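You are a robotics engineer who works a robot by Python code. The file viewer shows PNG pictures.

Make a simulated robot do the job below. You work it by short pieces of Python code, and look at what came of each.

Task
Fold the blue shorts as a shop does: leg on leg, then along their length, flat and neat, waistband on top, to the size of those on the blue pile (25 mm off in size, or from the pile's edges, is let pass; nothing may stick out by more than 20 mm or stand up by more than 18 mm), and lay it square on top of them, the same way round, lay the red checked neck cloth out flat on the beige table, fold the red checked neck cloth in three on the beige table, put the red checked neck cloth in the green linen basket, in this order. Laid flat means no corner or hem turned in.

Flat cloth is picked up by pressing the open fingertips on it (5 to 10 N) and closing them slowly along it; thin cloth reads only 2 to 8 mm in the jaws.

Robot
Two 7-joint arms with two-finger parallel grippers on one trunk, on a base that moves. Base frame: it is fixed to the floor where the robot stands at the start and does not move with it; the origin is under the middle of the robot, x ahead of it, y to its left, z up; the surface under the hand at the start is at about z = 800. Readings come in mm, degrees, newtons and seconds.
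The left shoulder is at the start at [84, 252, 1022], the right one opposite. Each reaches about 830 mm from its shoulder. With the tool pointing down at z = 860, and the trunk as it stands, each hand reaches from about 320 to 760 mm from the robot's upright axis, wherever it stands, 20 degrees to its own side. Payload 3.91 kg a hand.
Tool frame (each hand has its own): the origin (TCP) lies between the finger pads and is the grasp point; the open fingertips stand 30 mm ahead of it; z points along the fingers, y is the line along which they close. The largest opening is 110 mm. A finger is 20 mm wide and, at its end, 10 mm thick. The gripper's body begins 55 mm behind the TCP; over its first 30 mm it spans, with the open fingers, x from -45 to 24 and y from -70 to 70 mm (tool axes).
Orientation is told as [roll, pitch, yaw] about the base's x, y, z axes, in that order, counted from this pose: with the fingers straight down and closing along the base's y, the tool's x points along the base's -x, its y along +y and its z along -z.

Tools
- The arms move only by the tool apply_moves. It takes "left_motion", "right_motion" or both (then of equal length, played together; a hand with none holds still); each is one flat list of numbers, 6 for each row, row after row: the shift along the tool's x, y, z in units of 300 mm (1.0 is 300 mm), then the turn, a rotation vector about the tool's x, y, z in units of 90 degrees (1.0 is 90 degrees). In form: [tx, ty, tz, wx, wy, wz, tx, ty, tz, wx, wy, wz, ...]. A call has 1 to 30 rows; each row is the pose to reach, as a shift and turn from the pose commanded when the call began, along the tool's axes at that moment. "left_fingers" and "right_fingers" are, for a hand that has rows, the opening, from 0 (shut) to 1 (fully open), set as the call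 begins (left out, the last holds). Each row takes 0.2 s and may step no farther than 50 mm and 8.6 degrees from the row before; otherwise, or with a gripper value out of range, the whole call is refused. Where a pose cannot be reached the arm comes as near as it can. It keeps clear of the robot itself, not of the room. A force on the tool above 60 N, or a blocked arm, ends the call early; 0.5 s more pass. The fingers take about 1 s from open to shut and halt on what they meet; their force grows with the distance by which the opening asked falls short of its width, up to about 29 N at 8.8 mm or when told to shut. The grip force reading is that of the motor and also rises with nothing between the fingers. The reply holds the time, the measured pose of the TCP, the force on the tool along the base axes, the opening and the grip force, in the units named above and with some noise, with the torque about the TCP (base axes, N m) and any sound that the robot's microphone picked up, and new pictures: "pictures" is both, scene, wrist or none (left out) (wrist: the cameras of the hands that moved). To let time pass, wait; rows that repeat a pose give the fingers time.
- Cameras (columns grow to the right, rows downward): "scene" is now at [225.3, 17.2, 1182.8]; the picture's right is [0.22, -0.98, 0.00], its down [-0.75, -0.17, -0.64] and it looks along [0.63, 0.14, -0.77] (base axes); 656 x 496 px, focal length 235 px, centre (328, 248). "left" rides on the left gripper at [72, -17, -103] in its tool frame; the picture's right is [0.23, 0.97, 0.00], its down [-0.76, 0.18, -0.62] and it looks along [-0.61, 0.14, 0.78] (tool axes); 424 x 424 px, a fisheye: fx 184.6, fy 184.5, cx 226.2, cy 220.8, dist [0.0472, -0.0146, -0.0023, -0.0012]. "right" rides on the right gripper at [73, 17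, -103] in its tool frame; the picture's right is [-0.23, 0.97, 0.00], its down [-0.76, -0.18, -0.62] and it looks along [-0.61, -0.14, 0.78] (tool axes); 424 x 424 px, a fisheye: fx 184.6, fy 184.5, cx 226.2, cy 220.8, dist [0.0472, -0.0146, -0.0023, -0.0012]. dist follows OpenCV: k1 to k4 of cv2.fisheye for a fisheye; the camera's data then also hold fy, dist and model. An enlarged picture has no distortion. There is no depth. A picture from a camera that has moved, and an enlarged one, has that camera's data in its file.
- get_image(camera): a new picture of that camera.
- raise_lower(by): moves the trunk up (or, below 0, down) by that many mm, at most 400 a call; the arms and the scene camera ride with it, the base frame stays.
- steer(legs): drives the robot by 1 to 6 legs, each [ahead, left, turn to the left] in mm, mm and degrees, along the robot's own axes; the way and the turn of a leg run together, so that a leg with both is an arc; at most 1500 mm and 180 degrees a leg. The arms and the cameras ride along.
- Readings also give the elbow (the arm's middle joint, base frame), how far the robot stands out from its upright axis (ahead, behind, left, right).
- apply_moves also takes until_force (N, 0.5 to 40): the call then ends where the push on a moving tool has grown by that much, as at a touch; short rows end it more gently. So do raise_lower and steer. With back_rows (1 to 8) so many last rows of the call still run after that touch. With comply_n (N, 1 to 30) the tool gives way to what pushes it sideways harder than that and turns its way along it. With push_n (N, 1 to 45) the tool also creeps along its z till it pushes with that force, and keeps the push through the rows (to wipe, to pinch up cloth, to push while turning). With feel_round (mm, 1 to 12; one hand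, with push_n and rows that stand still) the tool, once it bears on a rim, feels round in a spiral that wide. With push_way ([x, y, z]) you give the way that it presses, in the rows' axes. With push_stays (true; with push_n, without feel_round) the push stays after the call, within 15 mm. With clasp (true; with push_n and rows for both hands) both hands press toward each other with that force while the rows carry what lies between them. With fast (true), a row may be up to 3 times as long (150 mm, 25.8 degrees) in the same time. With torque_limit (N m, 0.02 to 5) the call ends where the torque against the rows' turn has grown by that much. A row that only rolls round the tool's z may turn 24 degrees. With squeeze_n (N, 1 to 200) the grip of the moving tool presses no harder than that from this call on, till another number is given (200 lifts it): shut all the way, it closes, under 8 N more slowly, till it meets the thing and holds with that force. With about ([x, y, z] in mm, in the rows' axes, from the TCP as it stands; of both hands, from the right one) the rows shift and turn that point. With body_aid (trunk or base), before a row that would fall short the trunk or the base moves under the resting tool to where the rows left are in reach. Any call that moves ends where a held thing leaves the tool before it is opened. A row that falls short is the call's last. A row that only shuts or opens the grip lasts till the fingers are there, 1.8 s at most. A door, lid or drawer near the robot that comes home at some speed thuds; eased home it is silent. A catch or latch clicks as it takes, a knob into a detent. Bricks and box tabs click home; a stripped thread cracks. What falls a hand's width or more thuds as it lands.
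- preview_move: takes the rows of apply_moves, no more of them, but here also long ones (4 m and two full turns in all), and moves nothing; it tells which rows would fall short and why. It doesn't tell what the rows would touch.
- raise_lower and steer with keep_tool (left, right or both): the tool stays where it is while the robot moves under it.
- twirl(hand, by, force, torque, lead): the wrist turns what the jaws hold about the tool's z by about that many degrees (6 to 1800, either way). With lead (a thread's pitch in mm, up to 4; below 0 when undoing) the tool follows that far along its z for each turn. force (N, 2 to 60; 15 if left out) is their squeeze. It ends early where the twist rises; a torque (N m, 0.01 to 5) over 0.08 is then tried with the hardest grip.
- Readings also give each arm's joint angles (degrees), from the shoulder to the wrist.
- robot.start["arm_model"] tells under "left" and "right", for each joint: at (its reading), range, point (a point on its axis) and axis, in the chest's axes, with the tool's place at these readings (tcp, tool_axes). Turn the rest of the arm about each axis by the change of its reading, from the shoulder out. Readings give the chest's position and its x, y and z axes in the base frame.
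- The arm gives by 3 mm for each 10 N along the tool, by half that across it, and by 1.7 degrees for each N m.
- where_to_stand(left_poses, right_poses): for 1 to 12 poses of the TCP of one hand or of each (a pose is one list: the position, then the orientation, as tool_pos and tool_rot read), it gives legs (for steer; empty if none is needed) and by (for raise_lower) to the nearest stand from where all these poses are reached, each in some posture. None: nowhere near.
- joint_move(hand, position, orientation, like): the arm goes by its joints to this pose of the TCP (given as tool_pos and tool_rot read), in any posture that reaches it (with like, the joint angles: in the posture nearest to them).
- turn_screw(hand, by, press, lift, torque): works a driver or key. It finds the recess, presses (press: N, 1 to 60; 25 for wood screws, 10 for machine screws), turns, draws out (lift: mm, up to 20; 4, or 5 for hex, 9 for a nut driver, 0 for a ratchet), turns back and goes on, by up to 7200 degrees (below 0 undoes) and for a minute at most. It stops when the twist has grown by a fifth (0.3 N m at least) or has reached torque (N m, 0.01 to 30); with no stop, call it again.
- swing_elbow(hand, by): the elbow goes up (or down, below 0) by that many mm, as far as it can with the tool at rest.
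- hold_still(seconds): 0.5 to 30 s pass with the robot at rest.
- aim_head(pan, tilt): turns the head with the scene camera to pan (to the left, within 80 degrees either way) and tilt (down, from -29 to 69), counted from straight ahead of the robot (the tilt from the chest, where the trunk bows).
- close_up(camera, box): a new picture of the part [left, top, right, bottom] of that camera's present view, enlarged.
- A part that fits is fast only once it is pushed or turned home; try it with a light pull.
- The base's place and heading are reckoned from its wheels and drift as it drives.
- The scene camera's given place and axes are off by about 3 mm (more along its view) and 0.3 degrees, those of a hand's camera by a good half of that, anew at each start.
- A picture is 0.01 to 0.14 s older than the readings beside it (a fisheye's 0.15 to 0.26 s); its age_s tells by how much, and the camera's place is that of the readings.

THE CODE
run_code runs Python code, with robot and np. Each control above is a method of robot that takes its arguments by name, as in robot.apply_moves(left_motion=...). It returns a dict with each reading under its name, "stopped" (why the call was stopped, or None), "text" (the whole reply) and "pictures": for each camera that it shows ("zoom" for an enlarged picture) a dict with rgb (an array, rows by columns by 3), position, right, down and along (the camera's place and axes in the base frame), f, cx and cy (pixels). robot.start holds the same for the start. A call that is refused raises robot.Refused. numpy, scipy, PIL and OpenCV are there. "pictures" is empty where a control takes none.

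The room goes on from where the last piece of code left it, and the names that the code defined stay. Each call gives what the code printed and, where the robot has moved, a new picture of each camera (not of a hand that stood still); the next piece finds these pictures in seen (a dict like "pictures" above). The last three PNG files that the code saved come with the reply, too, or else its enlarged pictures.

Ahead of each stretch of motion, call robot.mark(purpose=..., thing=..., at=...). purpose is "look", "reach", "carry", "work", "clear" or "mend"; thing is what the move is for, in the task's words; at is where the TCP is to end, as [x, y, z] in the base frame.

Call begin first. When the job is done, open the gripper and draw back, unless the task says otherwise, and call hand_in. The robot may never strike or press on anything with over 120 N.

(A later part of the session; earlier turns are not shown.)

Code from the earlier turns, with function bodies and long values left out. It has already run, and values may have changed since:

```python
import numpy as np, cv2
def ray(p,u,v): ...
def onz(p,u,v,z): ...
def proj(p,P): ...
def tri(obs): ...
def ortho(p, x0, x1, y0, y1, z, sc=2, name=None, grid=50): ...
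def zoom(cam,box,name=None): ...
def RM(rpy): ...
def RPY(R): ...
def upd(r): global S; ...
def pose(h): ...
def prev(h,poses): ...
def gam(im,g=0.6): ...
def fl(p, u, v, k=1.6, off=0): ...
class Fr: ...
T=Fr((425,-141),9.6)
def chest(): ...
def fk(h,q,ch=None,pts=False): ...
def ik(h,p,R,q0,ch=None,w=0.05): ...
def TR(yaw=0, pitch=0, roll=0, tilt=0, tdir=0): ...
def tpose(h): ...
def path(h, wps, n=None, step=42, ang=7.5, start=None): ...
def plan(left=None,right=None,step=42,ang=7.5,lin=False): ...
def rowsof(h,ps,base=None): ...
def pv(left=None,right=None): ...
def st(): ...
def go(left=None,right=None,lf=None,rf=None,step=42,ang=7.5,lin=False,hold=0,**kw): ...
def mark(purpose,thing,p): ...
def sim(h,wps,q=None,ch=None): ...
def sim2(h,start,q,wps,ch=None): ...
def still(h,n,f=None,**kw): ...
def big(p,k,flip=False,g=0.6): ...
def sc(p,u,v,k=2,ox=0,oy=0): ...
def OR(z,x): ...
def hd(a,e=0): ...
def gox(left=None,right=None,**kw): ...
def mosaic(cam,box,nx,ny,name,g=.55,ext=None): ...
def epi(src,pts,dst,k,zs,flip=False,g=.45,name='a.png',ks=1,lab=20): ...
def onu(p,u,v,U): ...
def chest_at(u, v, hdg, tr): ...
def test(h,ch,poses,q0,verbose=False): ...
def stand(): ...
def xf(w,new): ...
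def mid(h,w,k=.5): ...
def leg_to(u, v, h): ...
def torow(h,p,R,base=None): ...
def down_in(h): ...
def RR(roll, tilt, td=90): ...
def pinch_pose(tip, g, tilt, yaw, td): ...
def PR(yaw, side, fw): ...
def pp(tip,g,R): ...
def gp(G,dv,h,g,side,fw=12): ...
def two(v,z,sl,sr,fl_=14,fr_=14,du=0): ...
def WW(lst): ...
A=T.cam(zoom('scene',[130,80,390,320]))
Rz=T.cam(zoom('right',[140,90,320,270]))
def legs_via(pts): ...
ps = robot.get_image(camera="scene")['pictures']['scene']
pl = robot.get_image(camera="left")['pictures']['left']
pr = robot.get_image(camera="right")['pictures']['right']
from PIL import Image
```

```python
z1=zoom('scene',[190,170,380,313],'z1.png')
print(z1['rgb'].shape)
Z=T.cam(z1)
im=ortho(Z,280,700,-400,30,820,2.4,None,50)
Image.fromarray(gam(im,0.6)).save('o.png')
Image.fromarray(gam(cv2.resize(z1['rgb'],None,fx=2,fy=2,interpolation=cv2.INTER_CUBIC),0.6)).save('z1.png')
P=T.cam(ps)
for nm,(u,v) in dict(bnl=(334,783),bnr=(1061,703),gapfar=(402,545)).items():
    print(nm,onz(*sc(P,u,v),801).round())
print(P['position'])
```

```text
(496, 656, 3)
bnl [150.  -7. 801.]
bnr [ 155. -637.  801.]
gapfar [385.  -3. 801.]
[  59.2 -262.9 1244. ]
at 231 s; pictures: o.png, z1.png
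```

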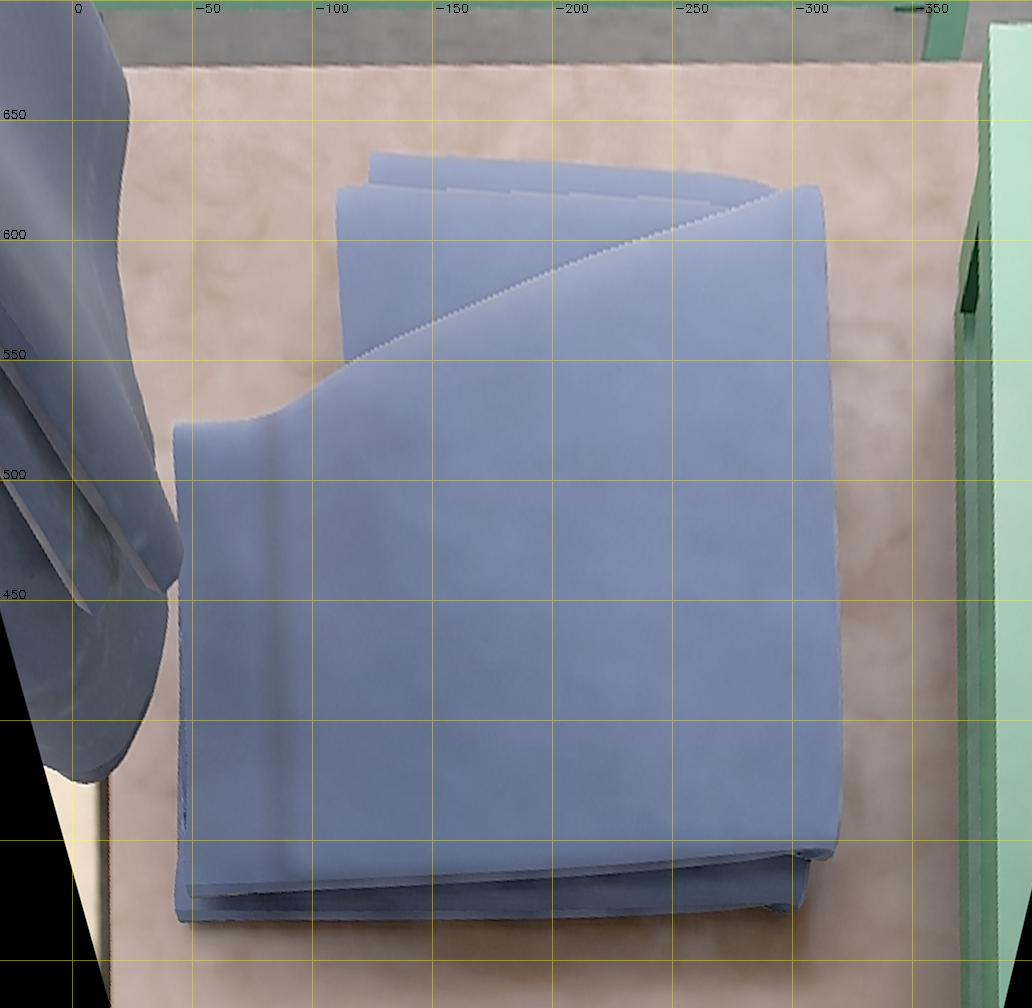

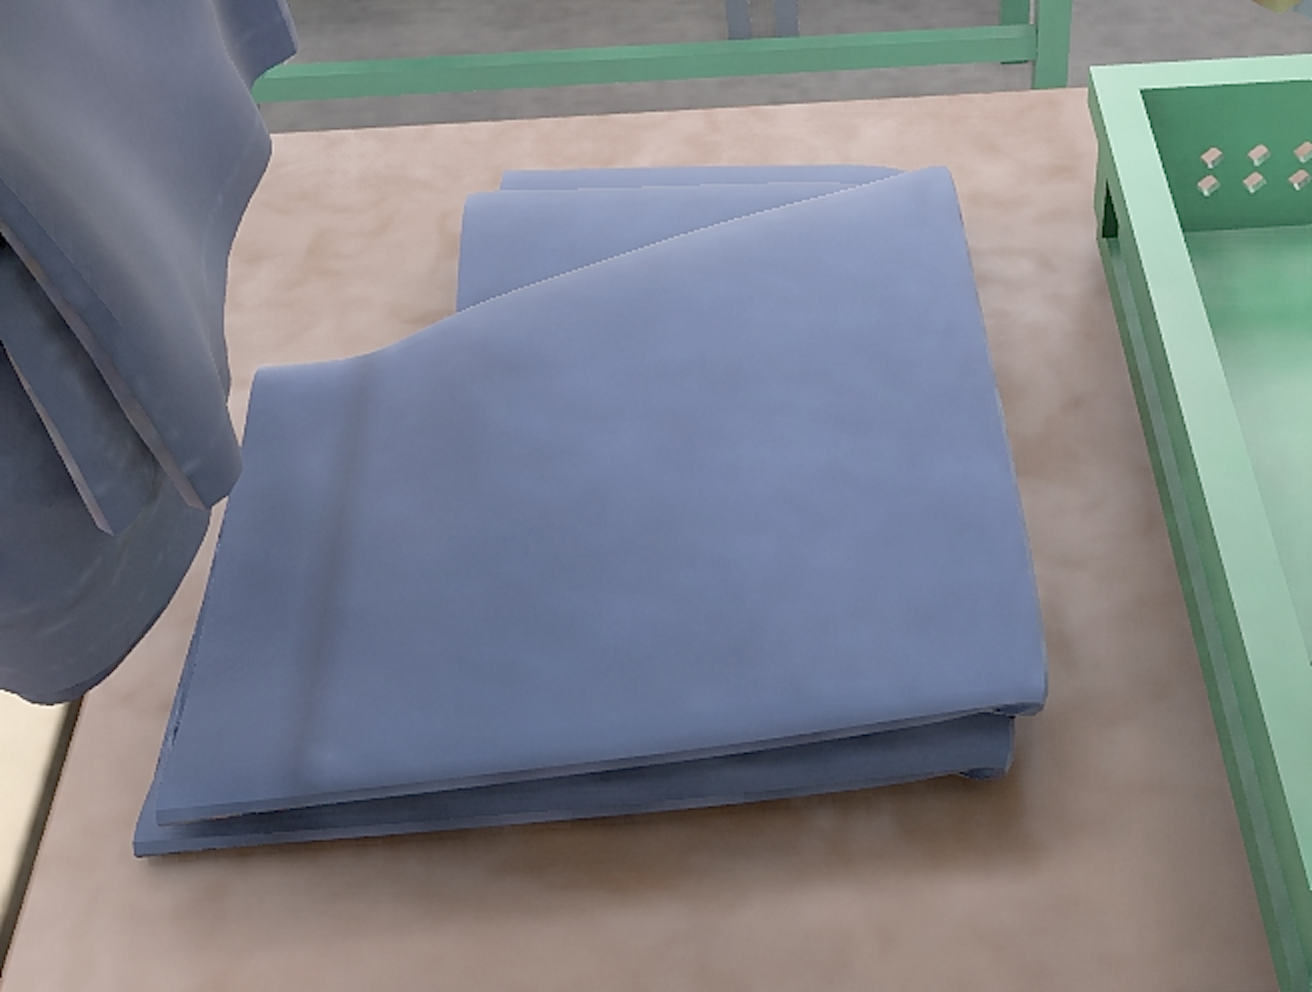

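```python
zl=zoom('left',[275,140,424,289]); zr=zoom('right',[290,30,424,200])
print(zl['rgb'].shape,zr['rgb'].shape)
Image.fromarray(big(zl,2)).save('zl.png'); Image.fromarray(big(zr,2)).save('zr.png')
```

```text
(424, 424, 3) (424, 424, 3)
at 231 s; pictures: zl.png, zr.png
```

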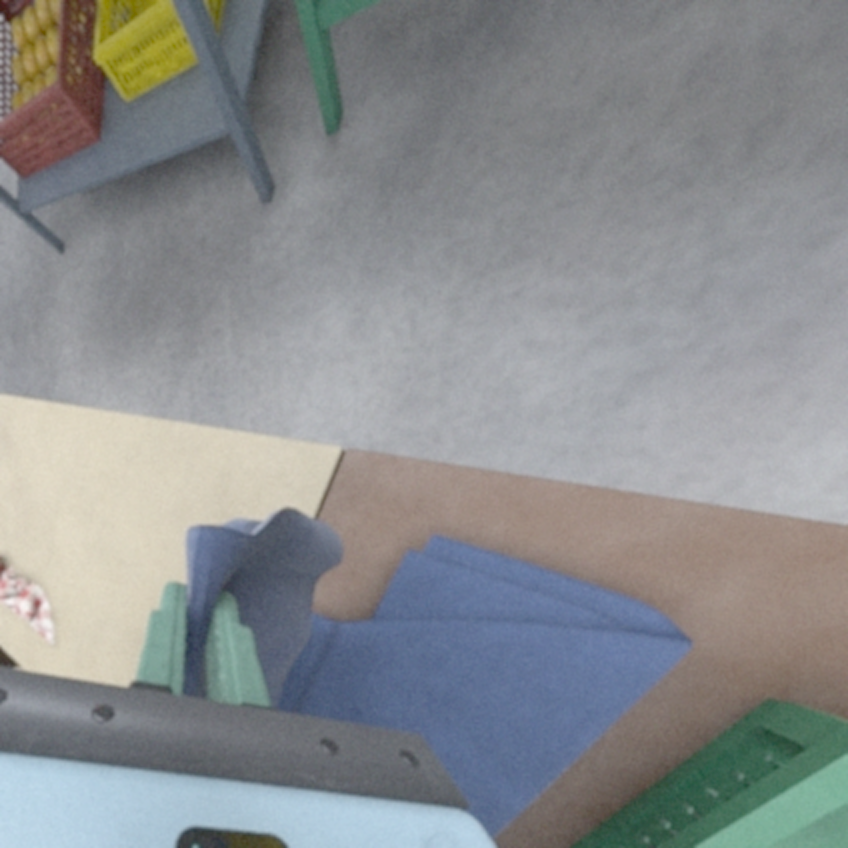

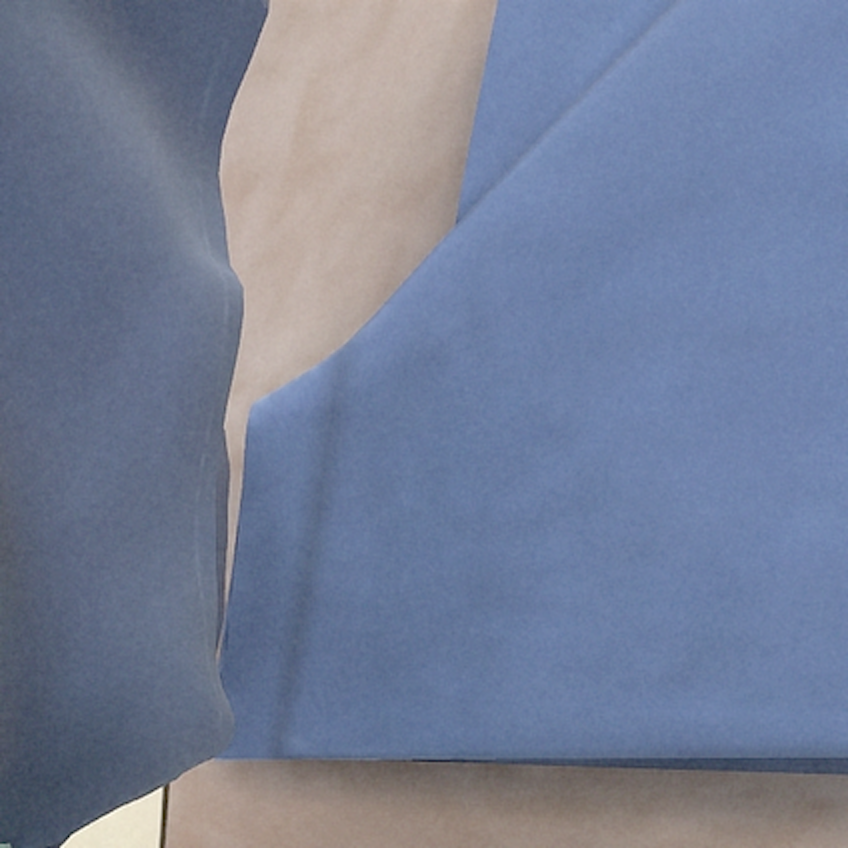

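```python
ZL=T.cam(zl);ZR=T.cam(zr)
print('waist far',tri([sc(Z,256,369),sc(ZL,318,616),sc(ZR,251,405)]))
print('fold far',tri([sc(Z,947,168),sc(ZL,692,641)]))
print('hem1',tri([sc(Z,467,196),sc(ZL,408,549)]))
print('hem2',tri([sc(Z,503,171),sc(ZL,433,536)]))
print('band near',tri([sc(Z,295,790),sc(ZR,277,755)]))
for z in (812,820,830):
    print(z,'fold near',onz(*sc(Z,1047,700),z).round(),'waist near',onz(*sc(Z,157,812),z).round(),'low',onz(*sc(Z,135,855),z-15).round(),onz(*sc(Z,1008,775),z-15).round())
Image.fromarray(np.hstack([gam(ortho(ZL,280,700,-400,30,820,2,None,50),.6),gam(ortho(ZR,280,700,-400,30,820,2,None,50),.6)])).save('o.png')
for h in('left','right'):
    p,R=tpose(h);print(h,p+30*R[:,2],R.round(2))
```

```text
waist far (array([521. , -52.1, 823.5]), [8.31073965730245, 8.591655383510755, 2.5145262079395154])
fold far (array([ 615.6, -311. ,  824. ]), [0.11969947101555078, 0.11969947101561197])
hem1 (array([ 620.8, -111. ,  819.7]), [0.5296682625739013, 0.5296682625739118])
hem2 (array([ 638. , -124.5,  818.7]), [0.883538891939263, 0.8835388919393448])
band near (array([335.2, -89.1, 818.8]), [1.6169879989885352, 1.6169879989886036])
812 fold near [ 352. -320.  812.] waist near [336. -44. 812.] low [330. -33. 797.] [ 334. -306.  797.]
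820 fold near [ 347. -319.  820.] waist near [331. -48. 820.] low [325. -37. 805.] [ 329. -305.  805.]
830 fold near [ 340. -318.  830.] waist near [324. -53. 830.] low [319. -42. 815.] [ 323. -304.  815.]
left [ 561.1  -55.1 1094.6] [[ 1.   0.1  0.2]
 [-0.1 -0.8  0.6]
 [ 0.2 -0.6 -0.7]]
right [ 372.3  -79.  1089.4] [[ 1.   0.1  0.2]
 [-0.1 -0.6  0.8]
 [ 0.2 -0.8 -0.6]]
at 231 s; pictures: o.png
```

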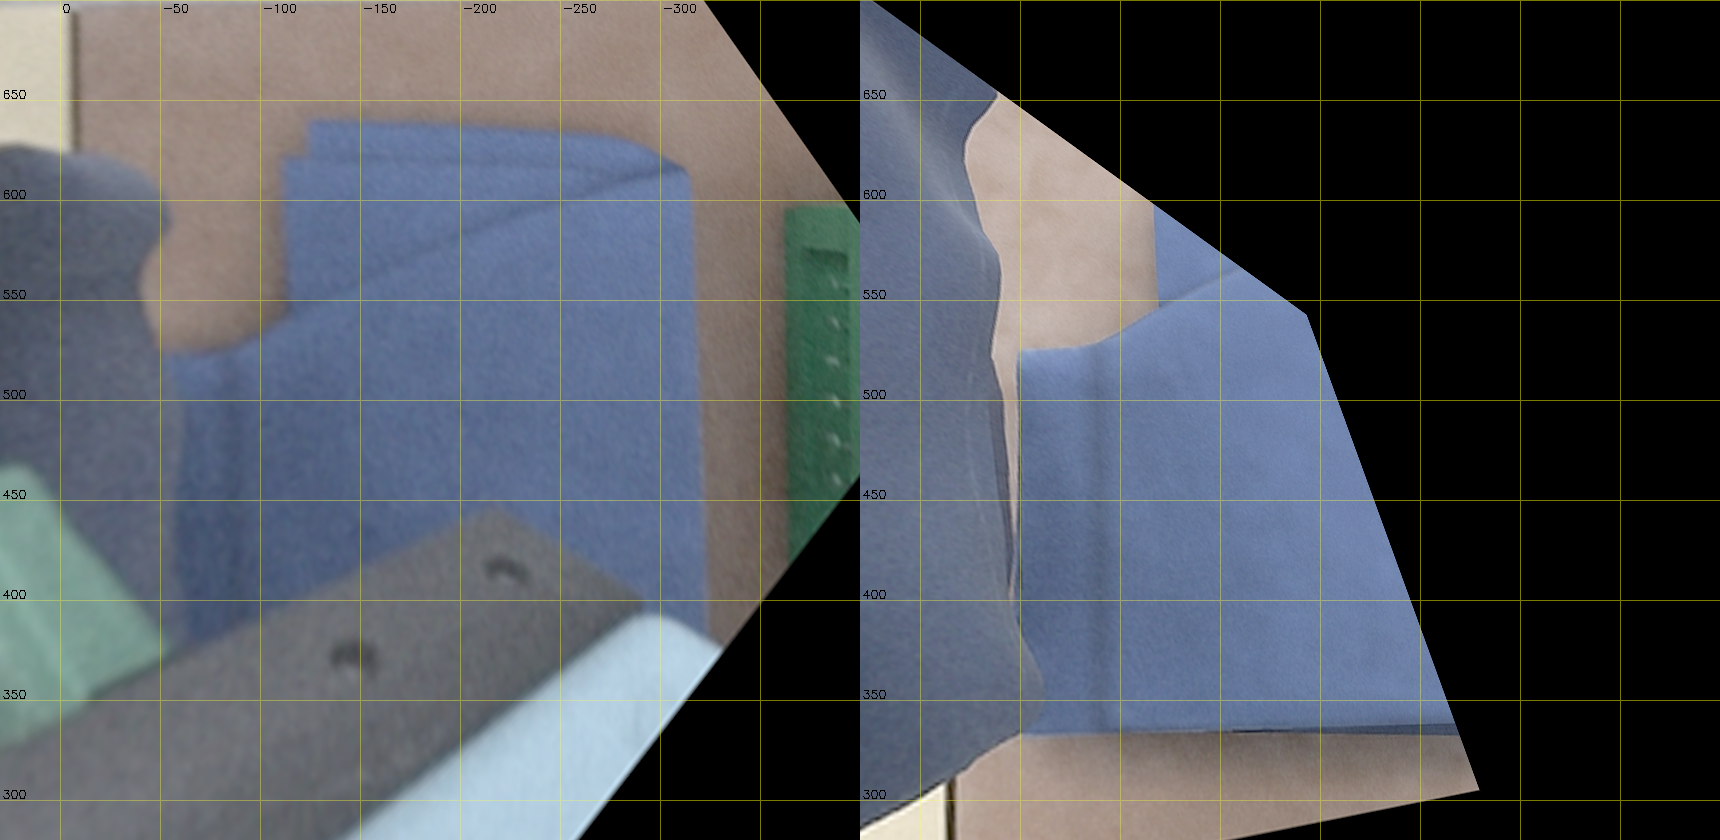

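```python
z2=zoom('scene',[110,110,330,290]);Image.fromarray(big(z2,2)).save('z2.png')
path_=[(-78,1025,40,48,15,14,-16),(-120,997,38,46,16,14,-16),(-170,965,35,44,16,14,-16),(-232,910,30,40,16,14,-16),(-293,840,25,35,16,14,-16)]
L,R_=WW(path_)
print(pv(L,R_))
for w in (L,R_): print([x[0].round() for x in w])
```

```text
every row is in reach
[array([ 561.,  -92., 1047.]), array([ 561., -133., 1020.]), array([ 561., -182.,  989.]), array([ 561., -242.,  936.]), array([ 561., -301.,  867.])]
[array([ 372., -104., 1040.]), array([ 372., -145., 1013.]), array([ 372., -195.,  981.]), array([ 372., -256.,  928.]), array([ 372., -315.,  860.])]
at 231 s; pictures: scene, z2.png
```

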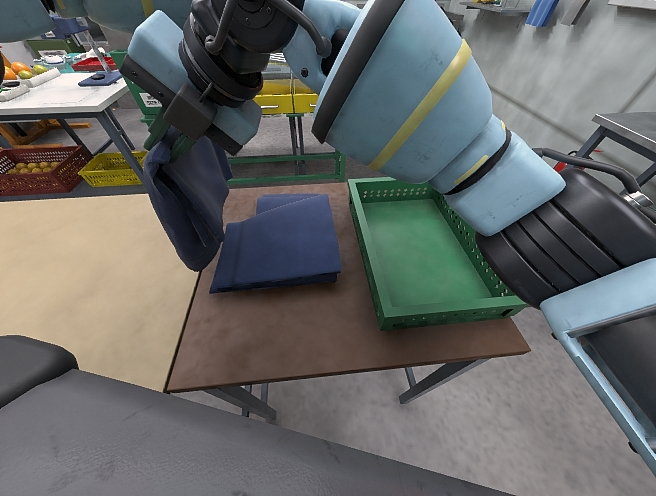

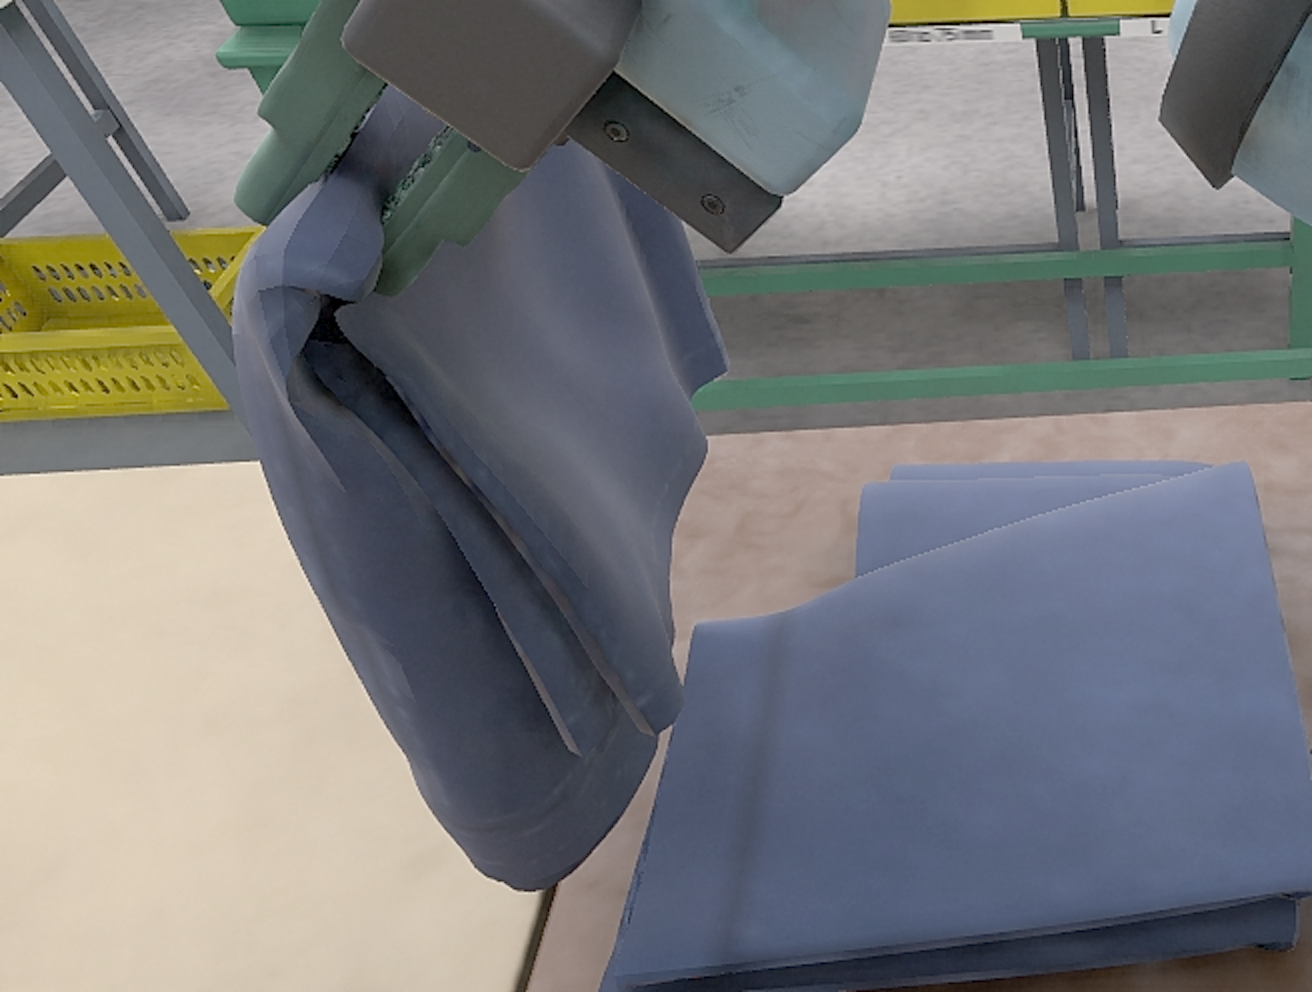

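```python
z3=zoom('scene',[330,160,560,335]);Image.fromarray(big(z3,2)).save('z3.png')
zl2=zoom('left',[330,190,424,400]);Image.fromarray(big(zl2,2)).save('zl2.png')
zr2=zoom('right',[340,100,424,330]);Image.fromarray(big(zr2,2)).save('zr2.png')
```

```text
at 231 s; pictures: z3.png, zl2.png, zr2.png
```

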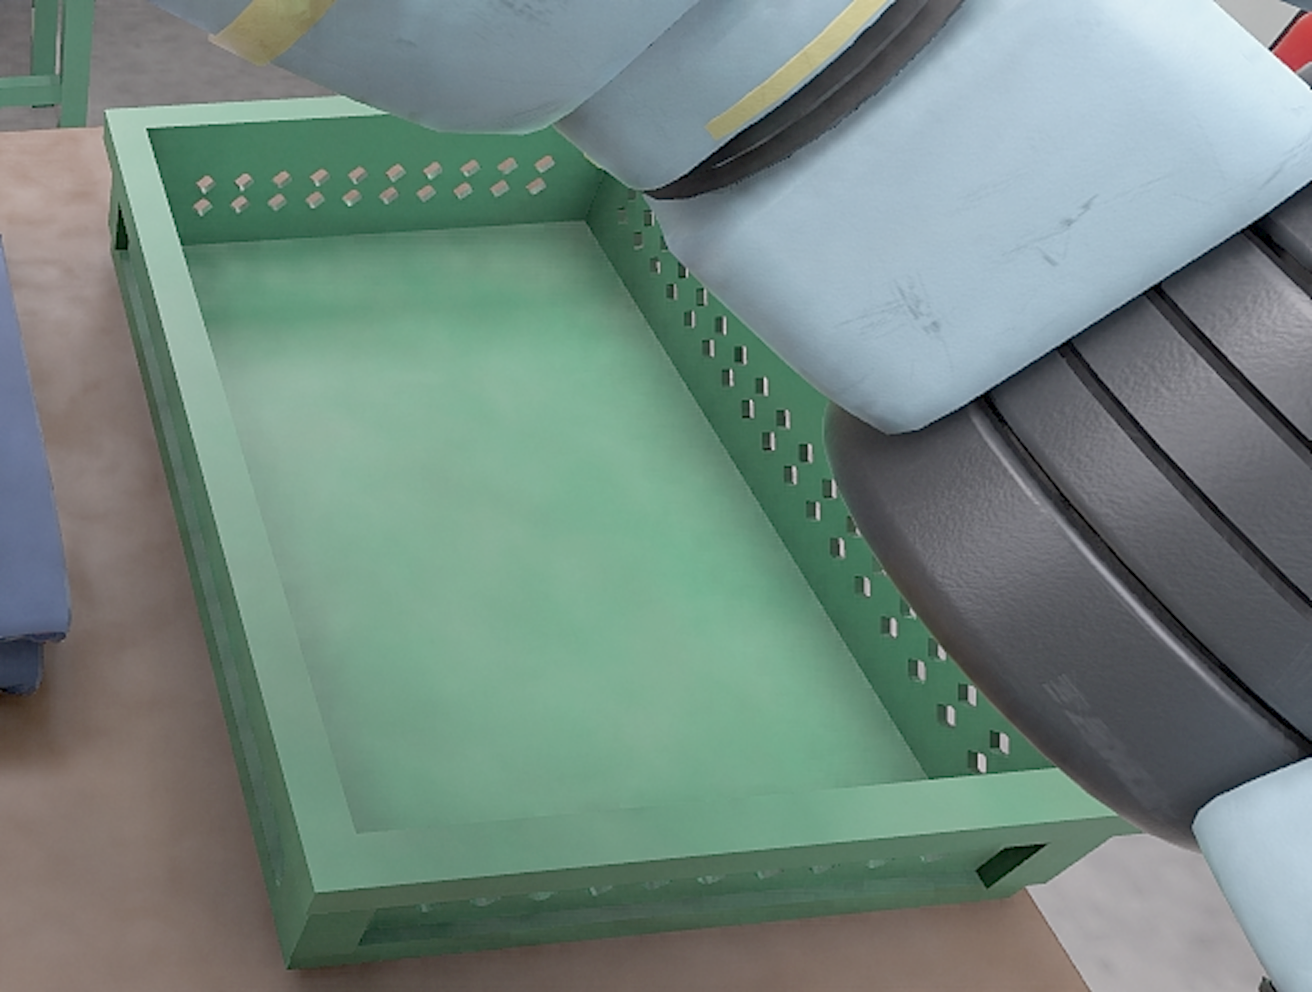

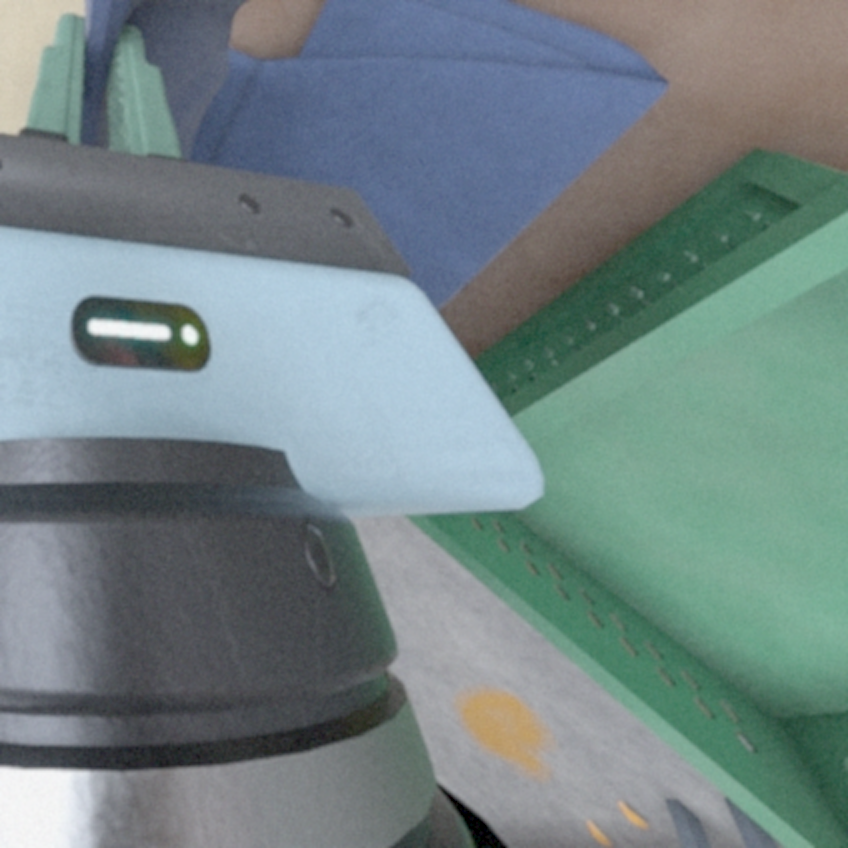

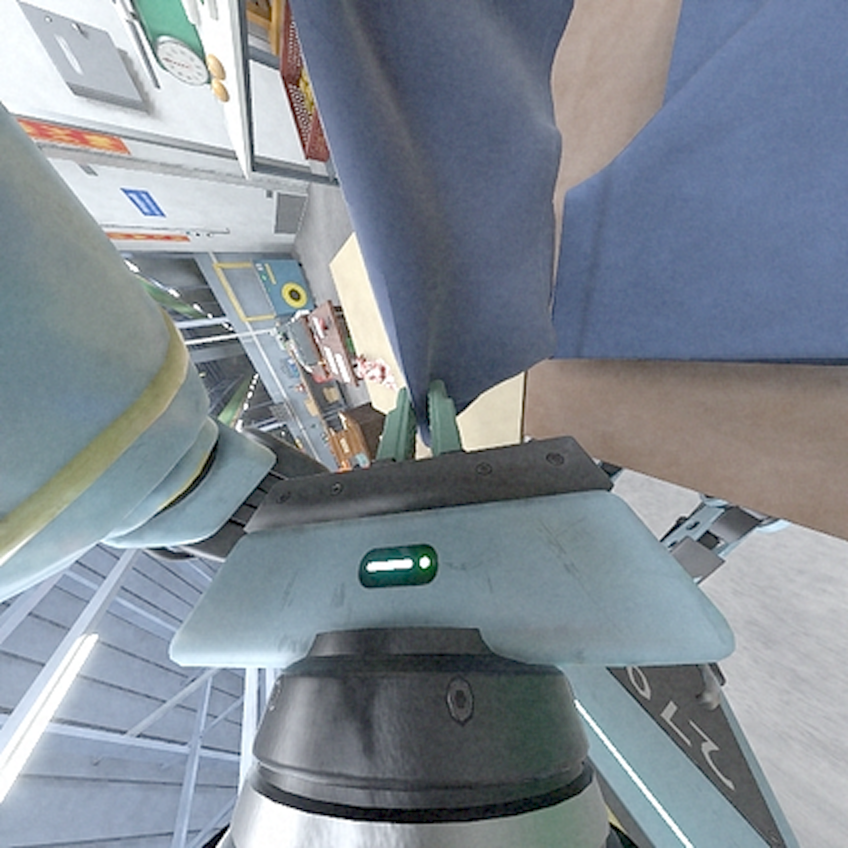

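```python
Z3=T.cam(z3);ZL2=T.cam(zl2)
b=onz(*sc(Z3,288,969),801);print('near-left bottom',b.round())
print('top at same u',onu(*sc(Z3,315,893),b[0]).round())
b2=onz(*sc(ZL2,757,150),801);print('far-left bottom',b2.round())
print('far top at same u',onu(*sc(Z3,105,108),b2[0]).round())
for z in (870,880,890,900):
    print(z,onz(*sc(Z3,315,893),z).round(),onz(*sc(Z3,105,108),z).round(),'| L',onz(*sc(ZL2,515,415),z).round(),onz(*sc(ZL2,845,212),z).round())
```

```text
near-left bottom [ 216. -377.  801.]
top at same u [ 216. -374.  863.]
far-left bottom [ 594. -374.  801.]
far top at same u [ 594. -364.  885.]
870 [ 213. -372.  870.] [ 616. -369.  870.] | L [ 366. -374.  870.] [ 581. -372.  870.]
880 [ 209. -369.  880.] [ 602. -366.  880.] | L [ 373. -367.  880.] [ 582. -365.  880.]
890 [ 205. -366.  890.] [ 587. -363.  890.] | L [ 380. -361.  890.] [ 583. -358.  890.]
900 [ 201. -363.  900.] [ 572. -360.  900.] | L [ 387. -354.  900.] [ 583. -351.  900.]
at 231 s; pictures: none, as the robot has not moved
```

```python
def body_low(p,R,g=13):
    # lowest body corner that lies over the basket rim (v<-365)
    pts=[p+R@np.array([x,y,z]) for x in(-45,24) for y in np.linspace(-72,72,15) for z in(-55,-85)]
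    q=[a for a in pts if a[1]<-365]
    return round(min(a[2] for a in q)) if q else None
for fw in (16,12,8):
    path_=[(-78,1025,40,46,15,13,-16),(-120,997,37,42,15,12,-16),(-170,965,32,36,fw,10,-16),(-232,910,24,27,fw,8,-16),(-293,838,15,17,fw,6,-16)]
    L,R_=WW(path_)
    print(fw,pv(L,R_),body_low(*L[-1]),body_low(*R_[-1]))
```

```text
16 every row is in reach 889 891
12 every row is in reach 893 891
8 every row is in reach 897 891
at 231 s; pictures: scene
```

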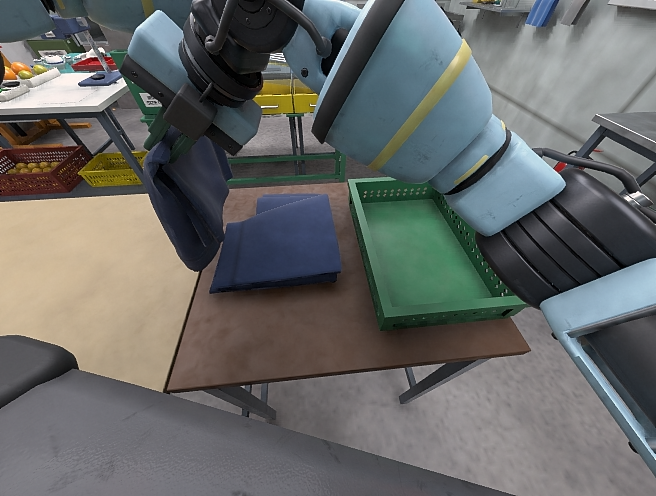

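```python
path_=[(-78,1025,40,46,14,13,-16),(-120,997,37,42,14,12,-16),(-170,965,33,37,13,11,-16),(-215,925,28,31,12,10,-16)]
L,R_=WW(path_)
mark('carry','blue shorts',[372,-307,864])
r=gox(L,R_,step=24,ang=4)
st()
z1=zoom('scene',[190,130,400,313]);Image.fromarray(big(z1,2)).save('z1.png')
```

```text
["left joints allow a turn about the tool's z of: [40.0, -300.0]", "right joints allow a turn about the tool's z of: [110.0, -20.0]", 'stops so far: 2']
left [ 562.1 -224.3  951.6] [-28.5  10.6 174.1] F [-0.1 -0.3 -0.2] gap 12.6 15.1 q [ 133    9 -110   49   85  -99 -129] elb [ 322.7  -77.  1137.3]
right [ 373.7 -236.4  947. ] [-31.5   8.7 174.8] F [ 0.4  0.6 -0.8] gap 11.9 14.4 q [111   4 -72  85 -96  74  62] elb [ 163.6 -573.2 1028.1]
t 233.5 robot [-144.6 -215.1] -18.0 trunk [-343.0, 172.0] stopped None
at 234 s; pictures: scene, right, left, z1.png
```

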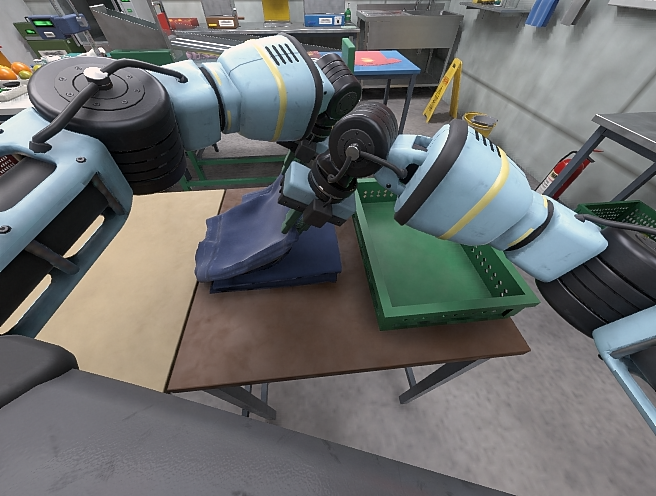

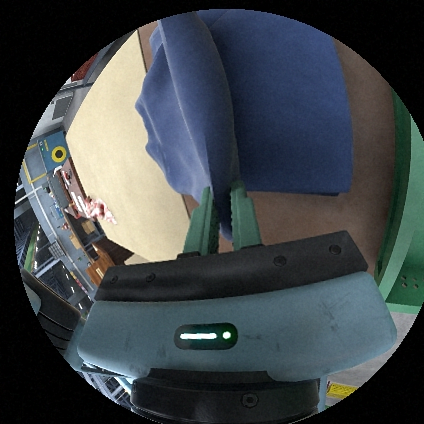

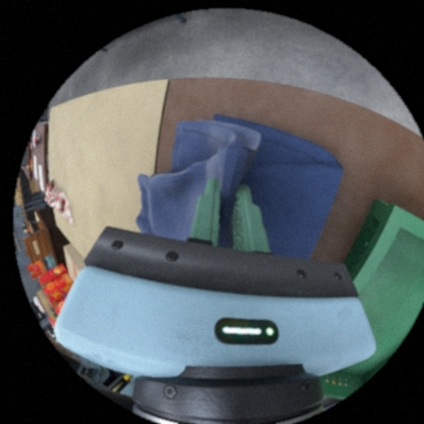

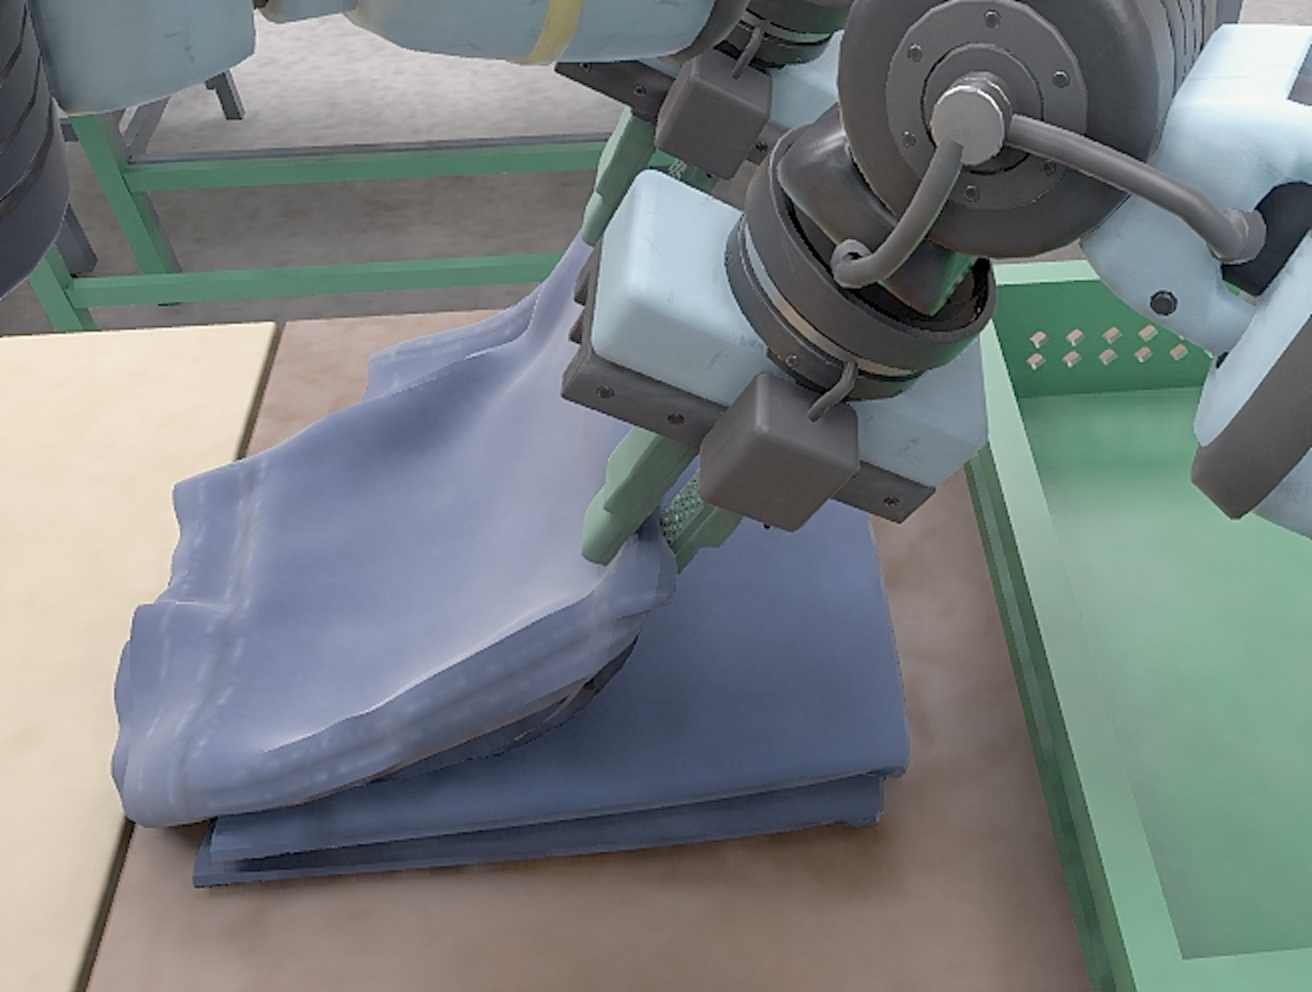

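```python
Z=T.cam(z1);PL=T.cam(seen['left']);PR_=T.cam(seen['right'])
for z in(822,830):
    print(z,[onz(*sc(Z,*x),z).round()[:2] for x in[(135,825),(220,818),(300,800),(175,487),(370,357),(213,857),(905,770)]])
Image.fromarray(np.hstack([gam(ortho(PL,280,700,-400,30,826,2,None,50),.6),gam(ortho(PR_,280,700,-400,30,826,2,None,50),.6)])).save('o.png')
```

```text
822 [array([345., -17.]), array([345., -49.]), array([350., -78.]), array([538.,  14.]), array([632., -65.]), array([327., -50.]), array([ 343., -317.])]
830 [array([339., -21.]), array([339., -53.]), array([345., -82.]), array([529.,   9.]), array([622., -69.]), array([322., -54.]), array([ 338., -316.])]
at 234 s; pictures: o.png
```

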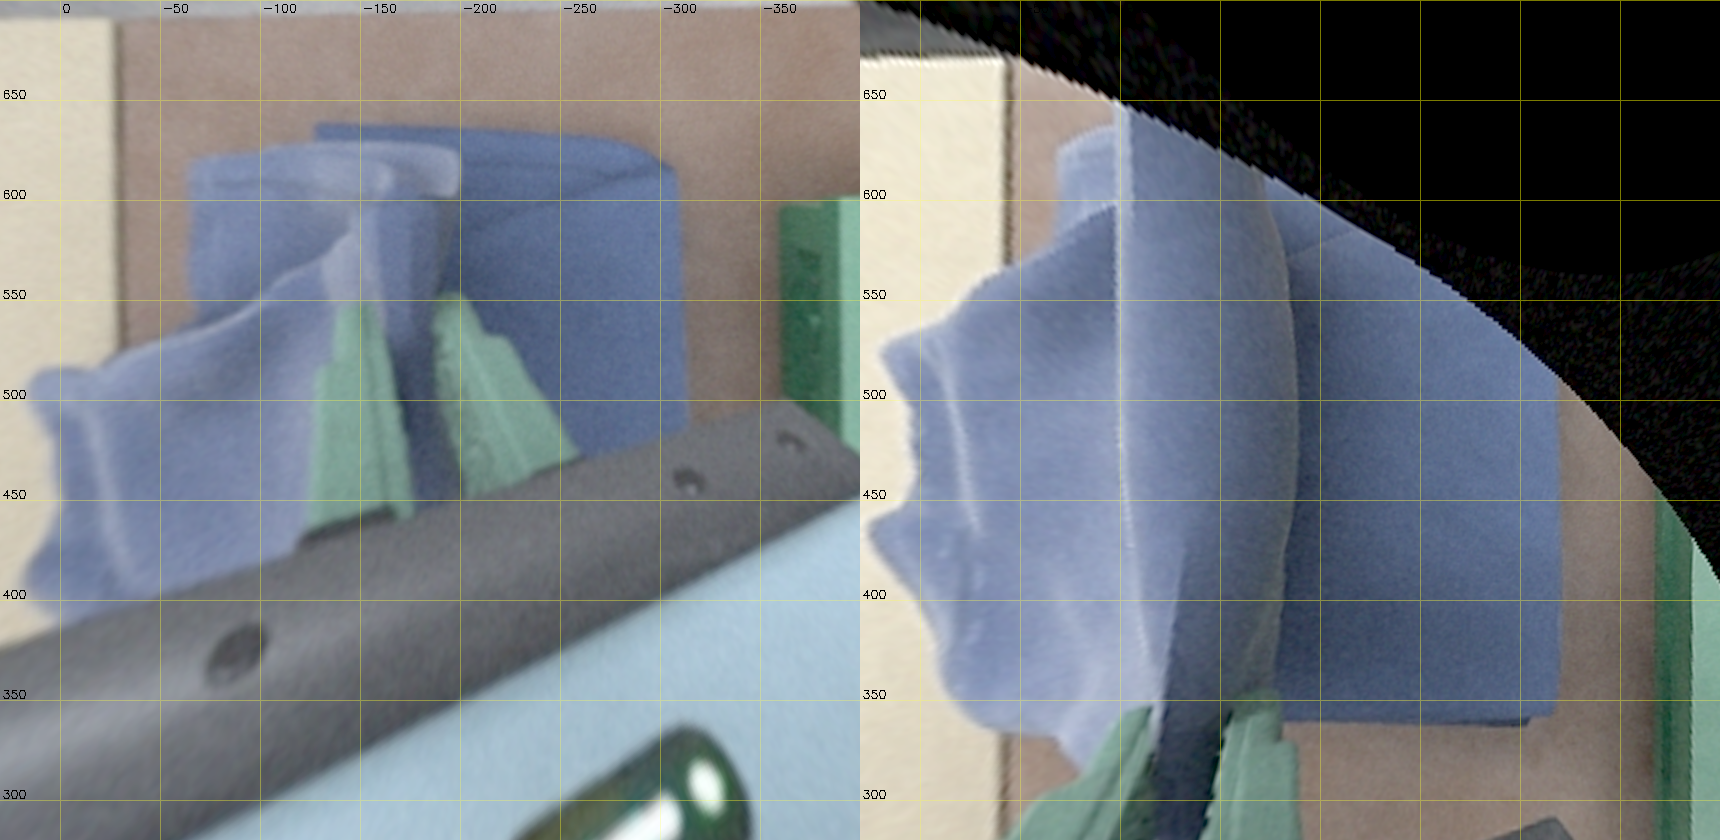

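```python
path_=[(-258,880,22,24,11,9,-18),(-291,841,15,17,10,7,-18)]
L,R_=WW(path_)
print(body_low(*L[-1]),body_low(*R_[-1]))
r=gox(L,R_,step=16,ang=3)
st()
z1=zoom('scene',[190,150,400,313]);Image.fromarray(big(z1,2)).save('z1.png')
PL=T.cam(robot.get_image(camera='left')['pictures']['left']);PR_=T.cam(robot.get_image(camera='right')['pictures']['right'])
Z=T.cam(z1)
Image.fromarray(np.hstack([gam(ortho(Z,280,700,-400,30,830,2,None,50),.6),gam(ortho(PL,280,700,-400,30,830,2,None,50),.6)])).save('o.png')
```

```text
898 893
["left joints allow a turn about the tool's z of: [40.0, -300.0]", "right joints allow a turn about the tool's z of: [120.0, -220.0]", 'stops so far: 2']
left [ 561.6 -294.   873.2] [-15.6   9.7 177.3] F [-0.2  1.6  2.5] gap 12.9 15.2 q [ 123    0 -106   33   88  -88 -130] elb [ 311.1 -127.9 1084. ]
right [ 372.9 -304.   869.1] [-17.1   6.6 177.9] F [0.1 2.9 4.6] gap 12.2 15.2 q [109   8 -79  84 -99  80  56] elb [ 153.1 -593.8 1015. ]
t 235.7 robot [-144.6 -215. ] -18.0 trunk [-343.0, 172.0] stopped None
at 237 s; pictures: scene, right, left, z1.png, o.png
```

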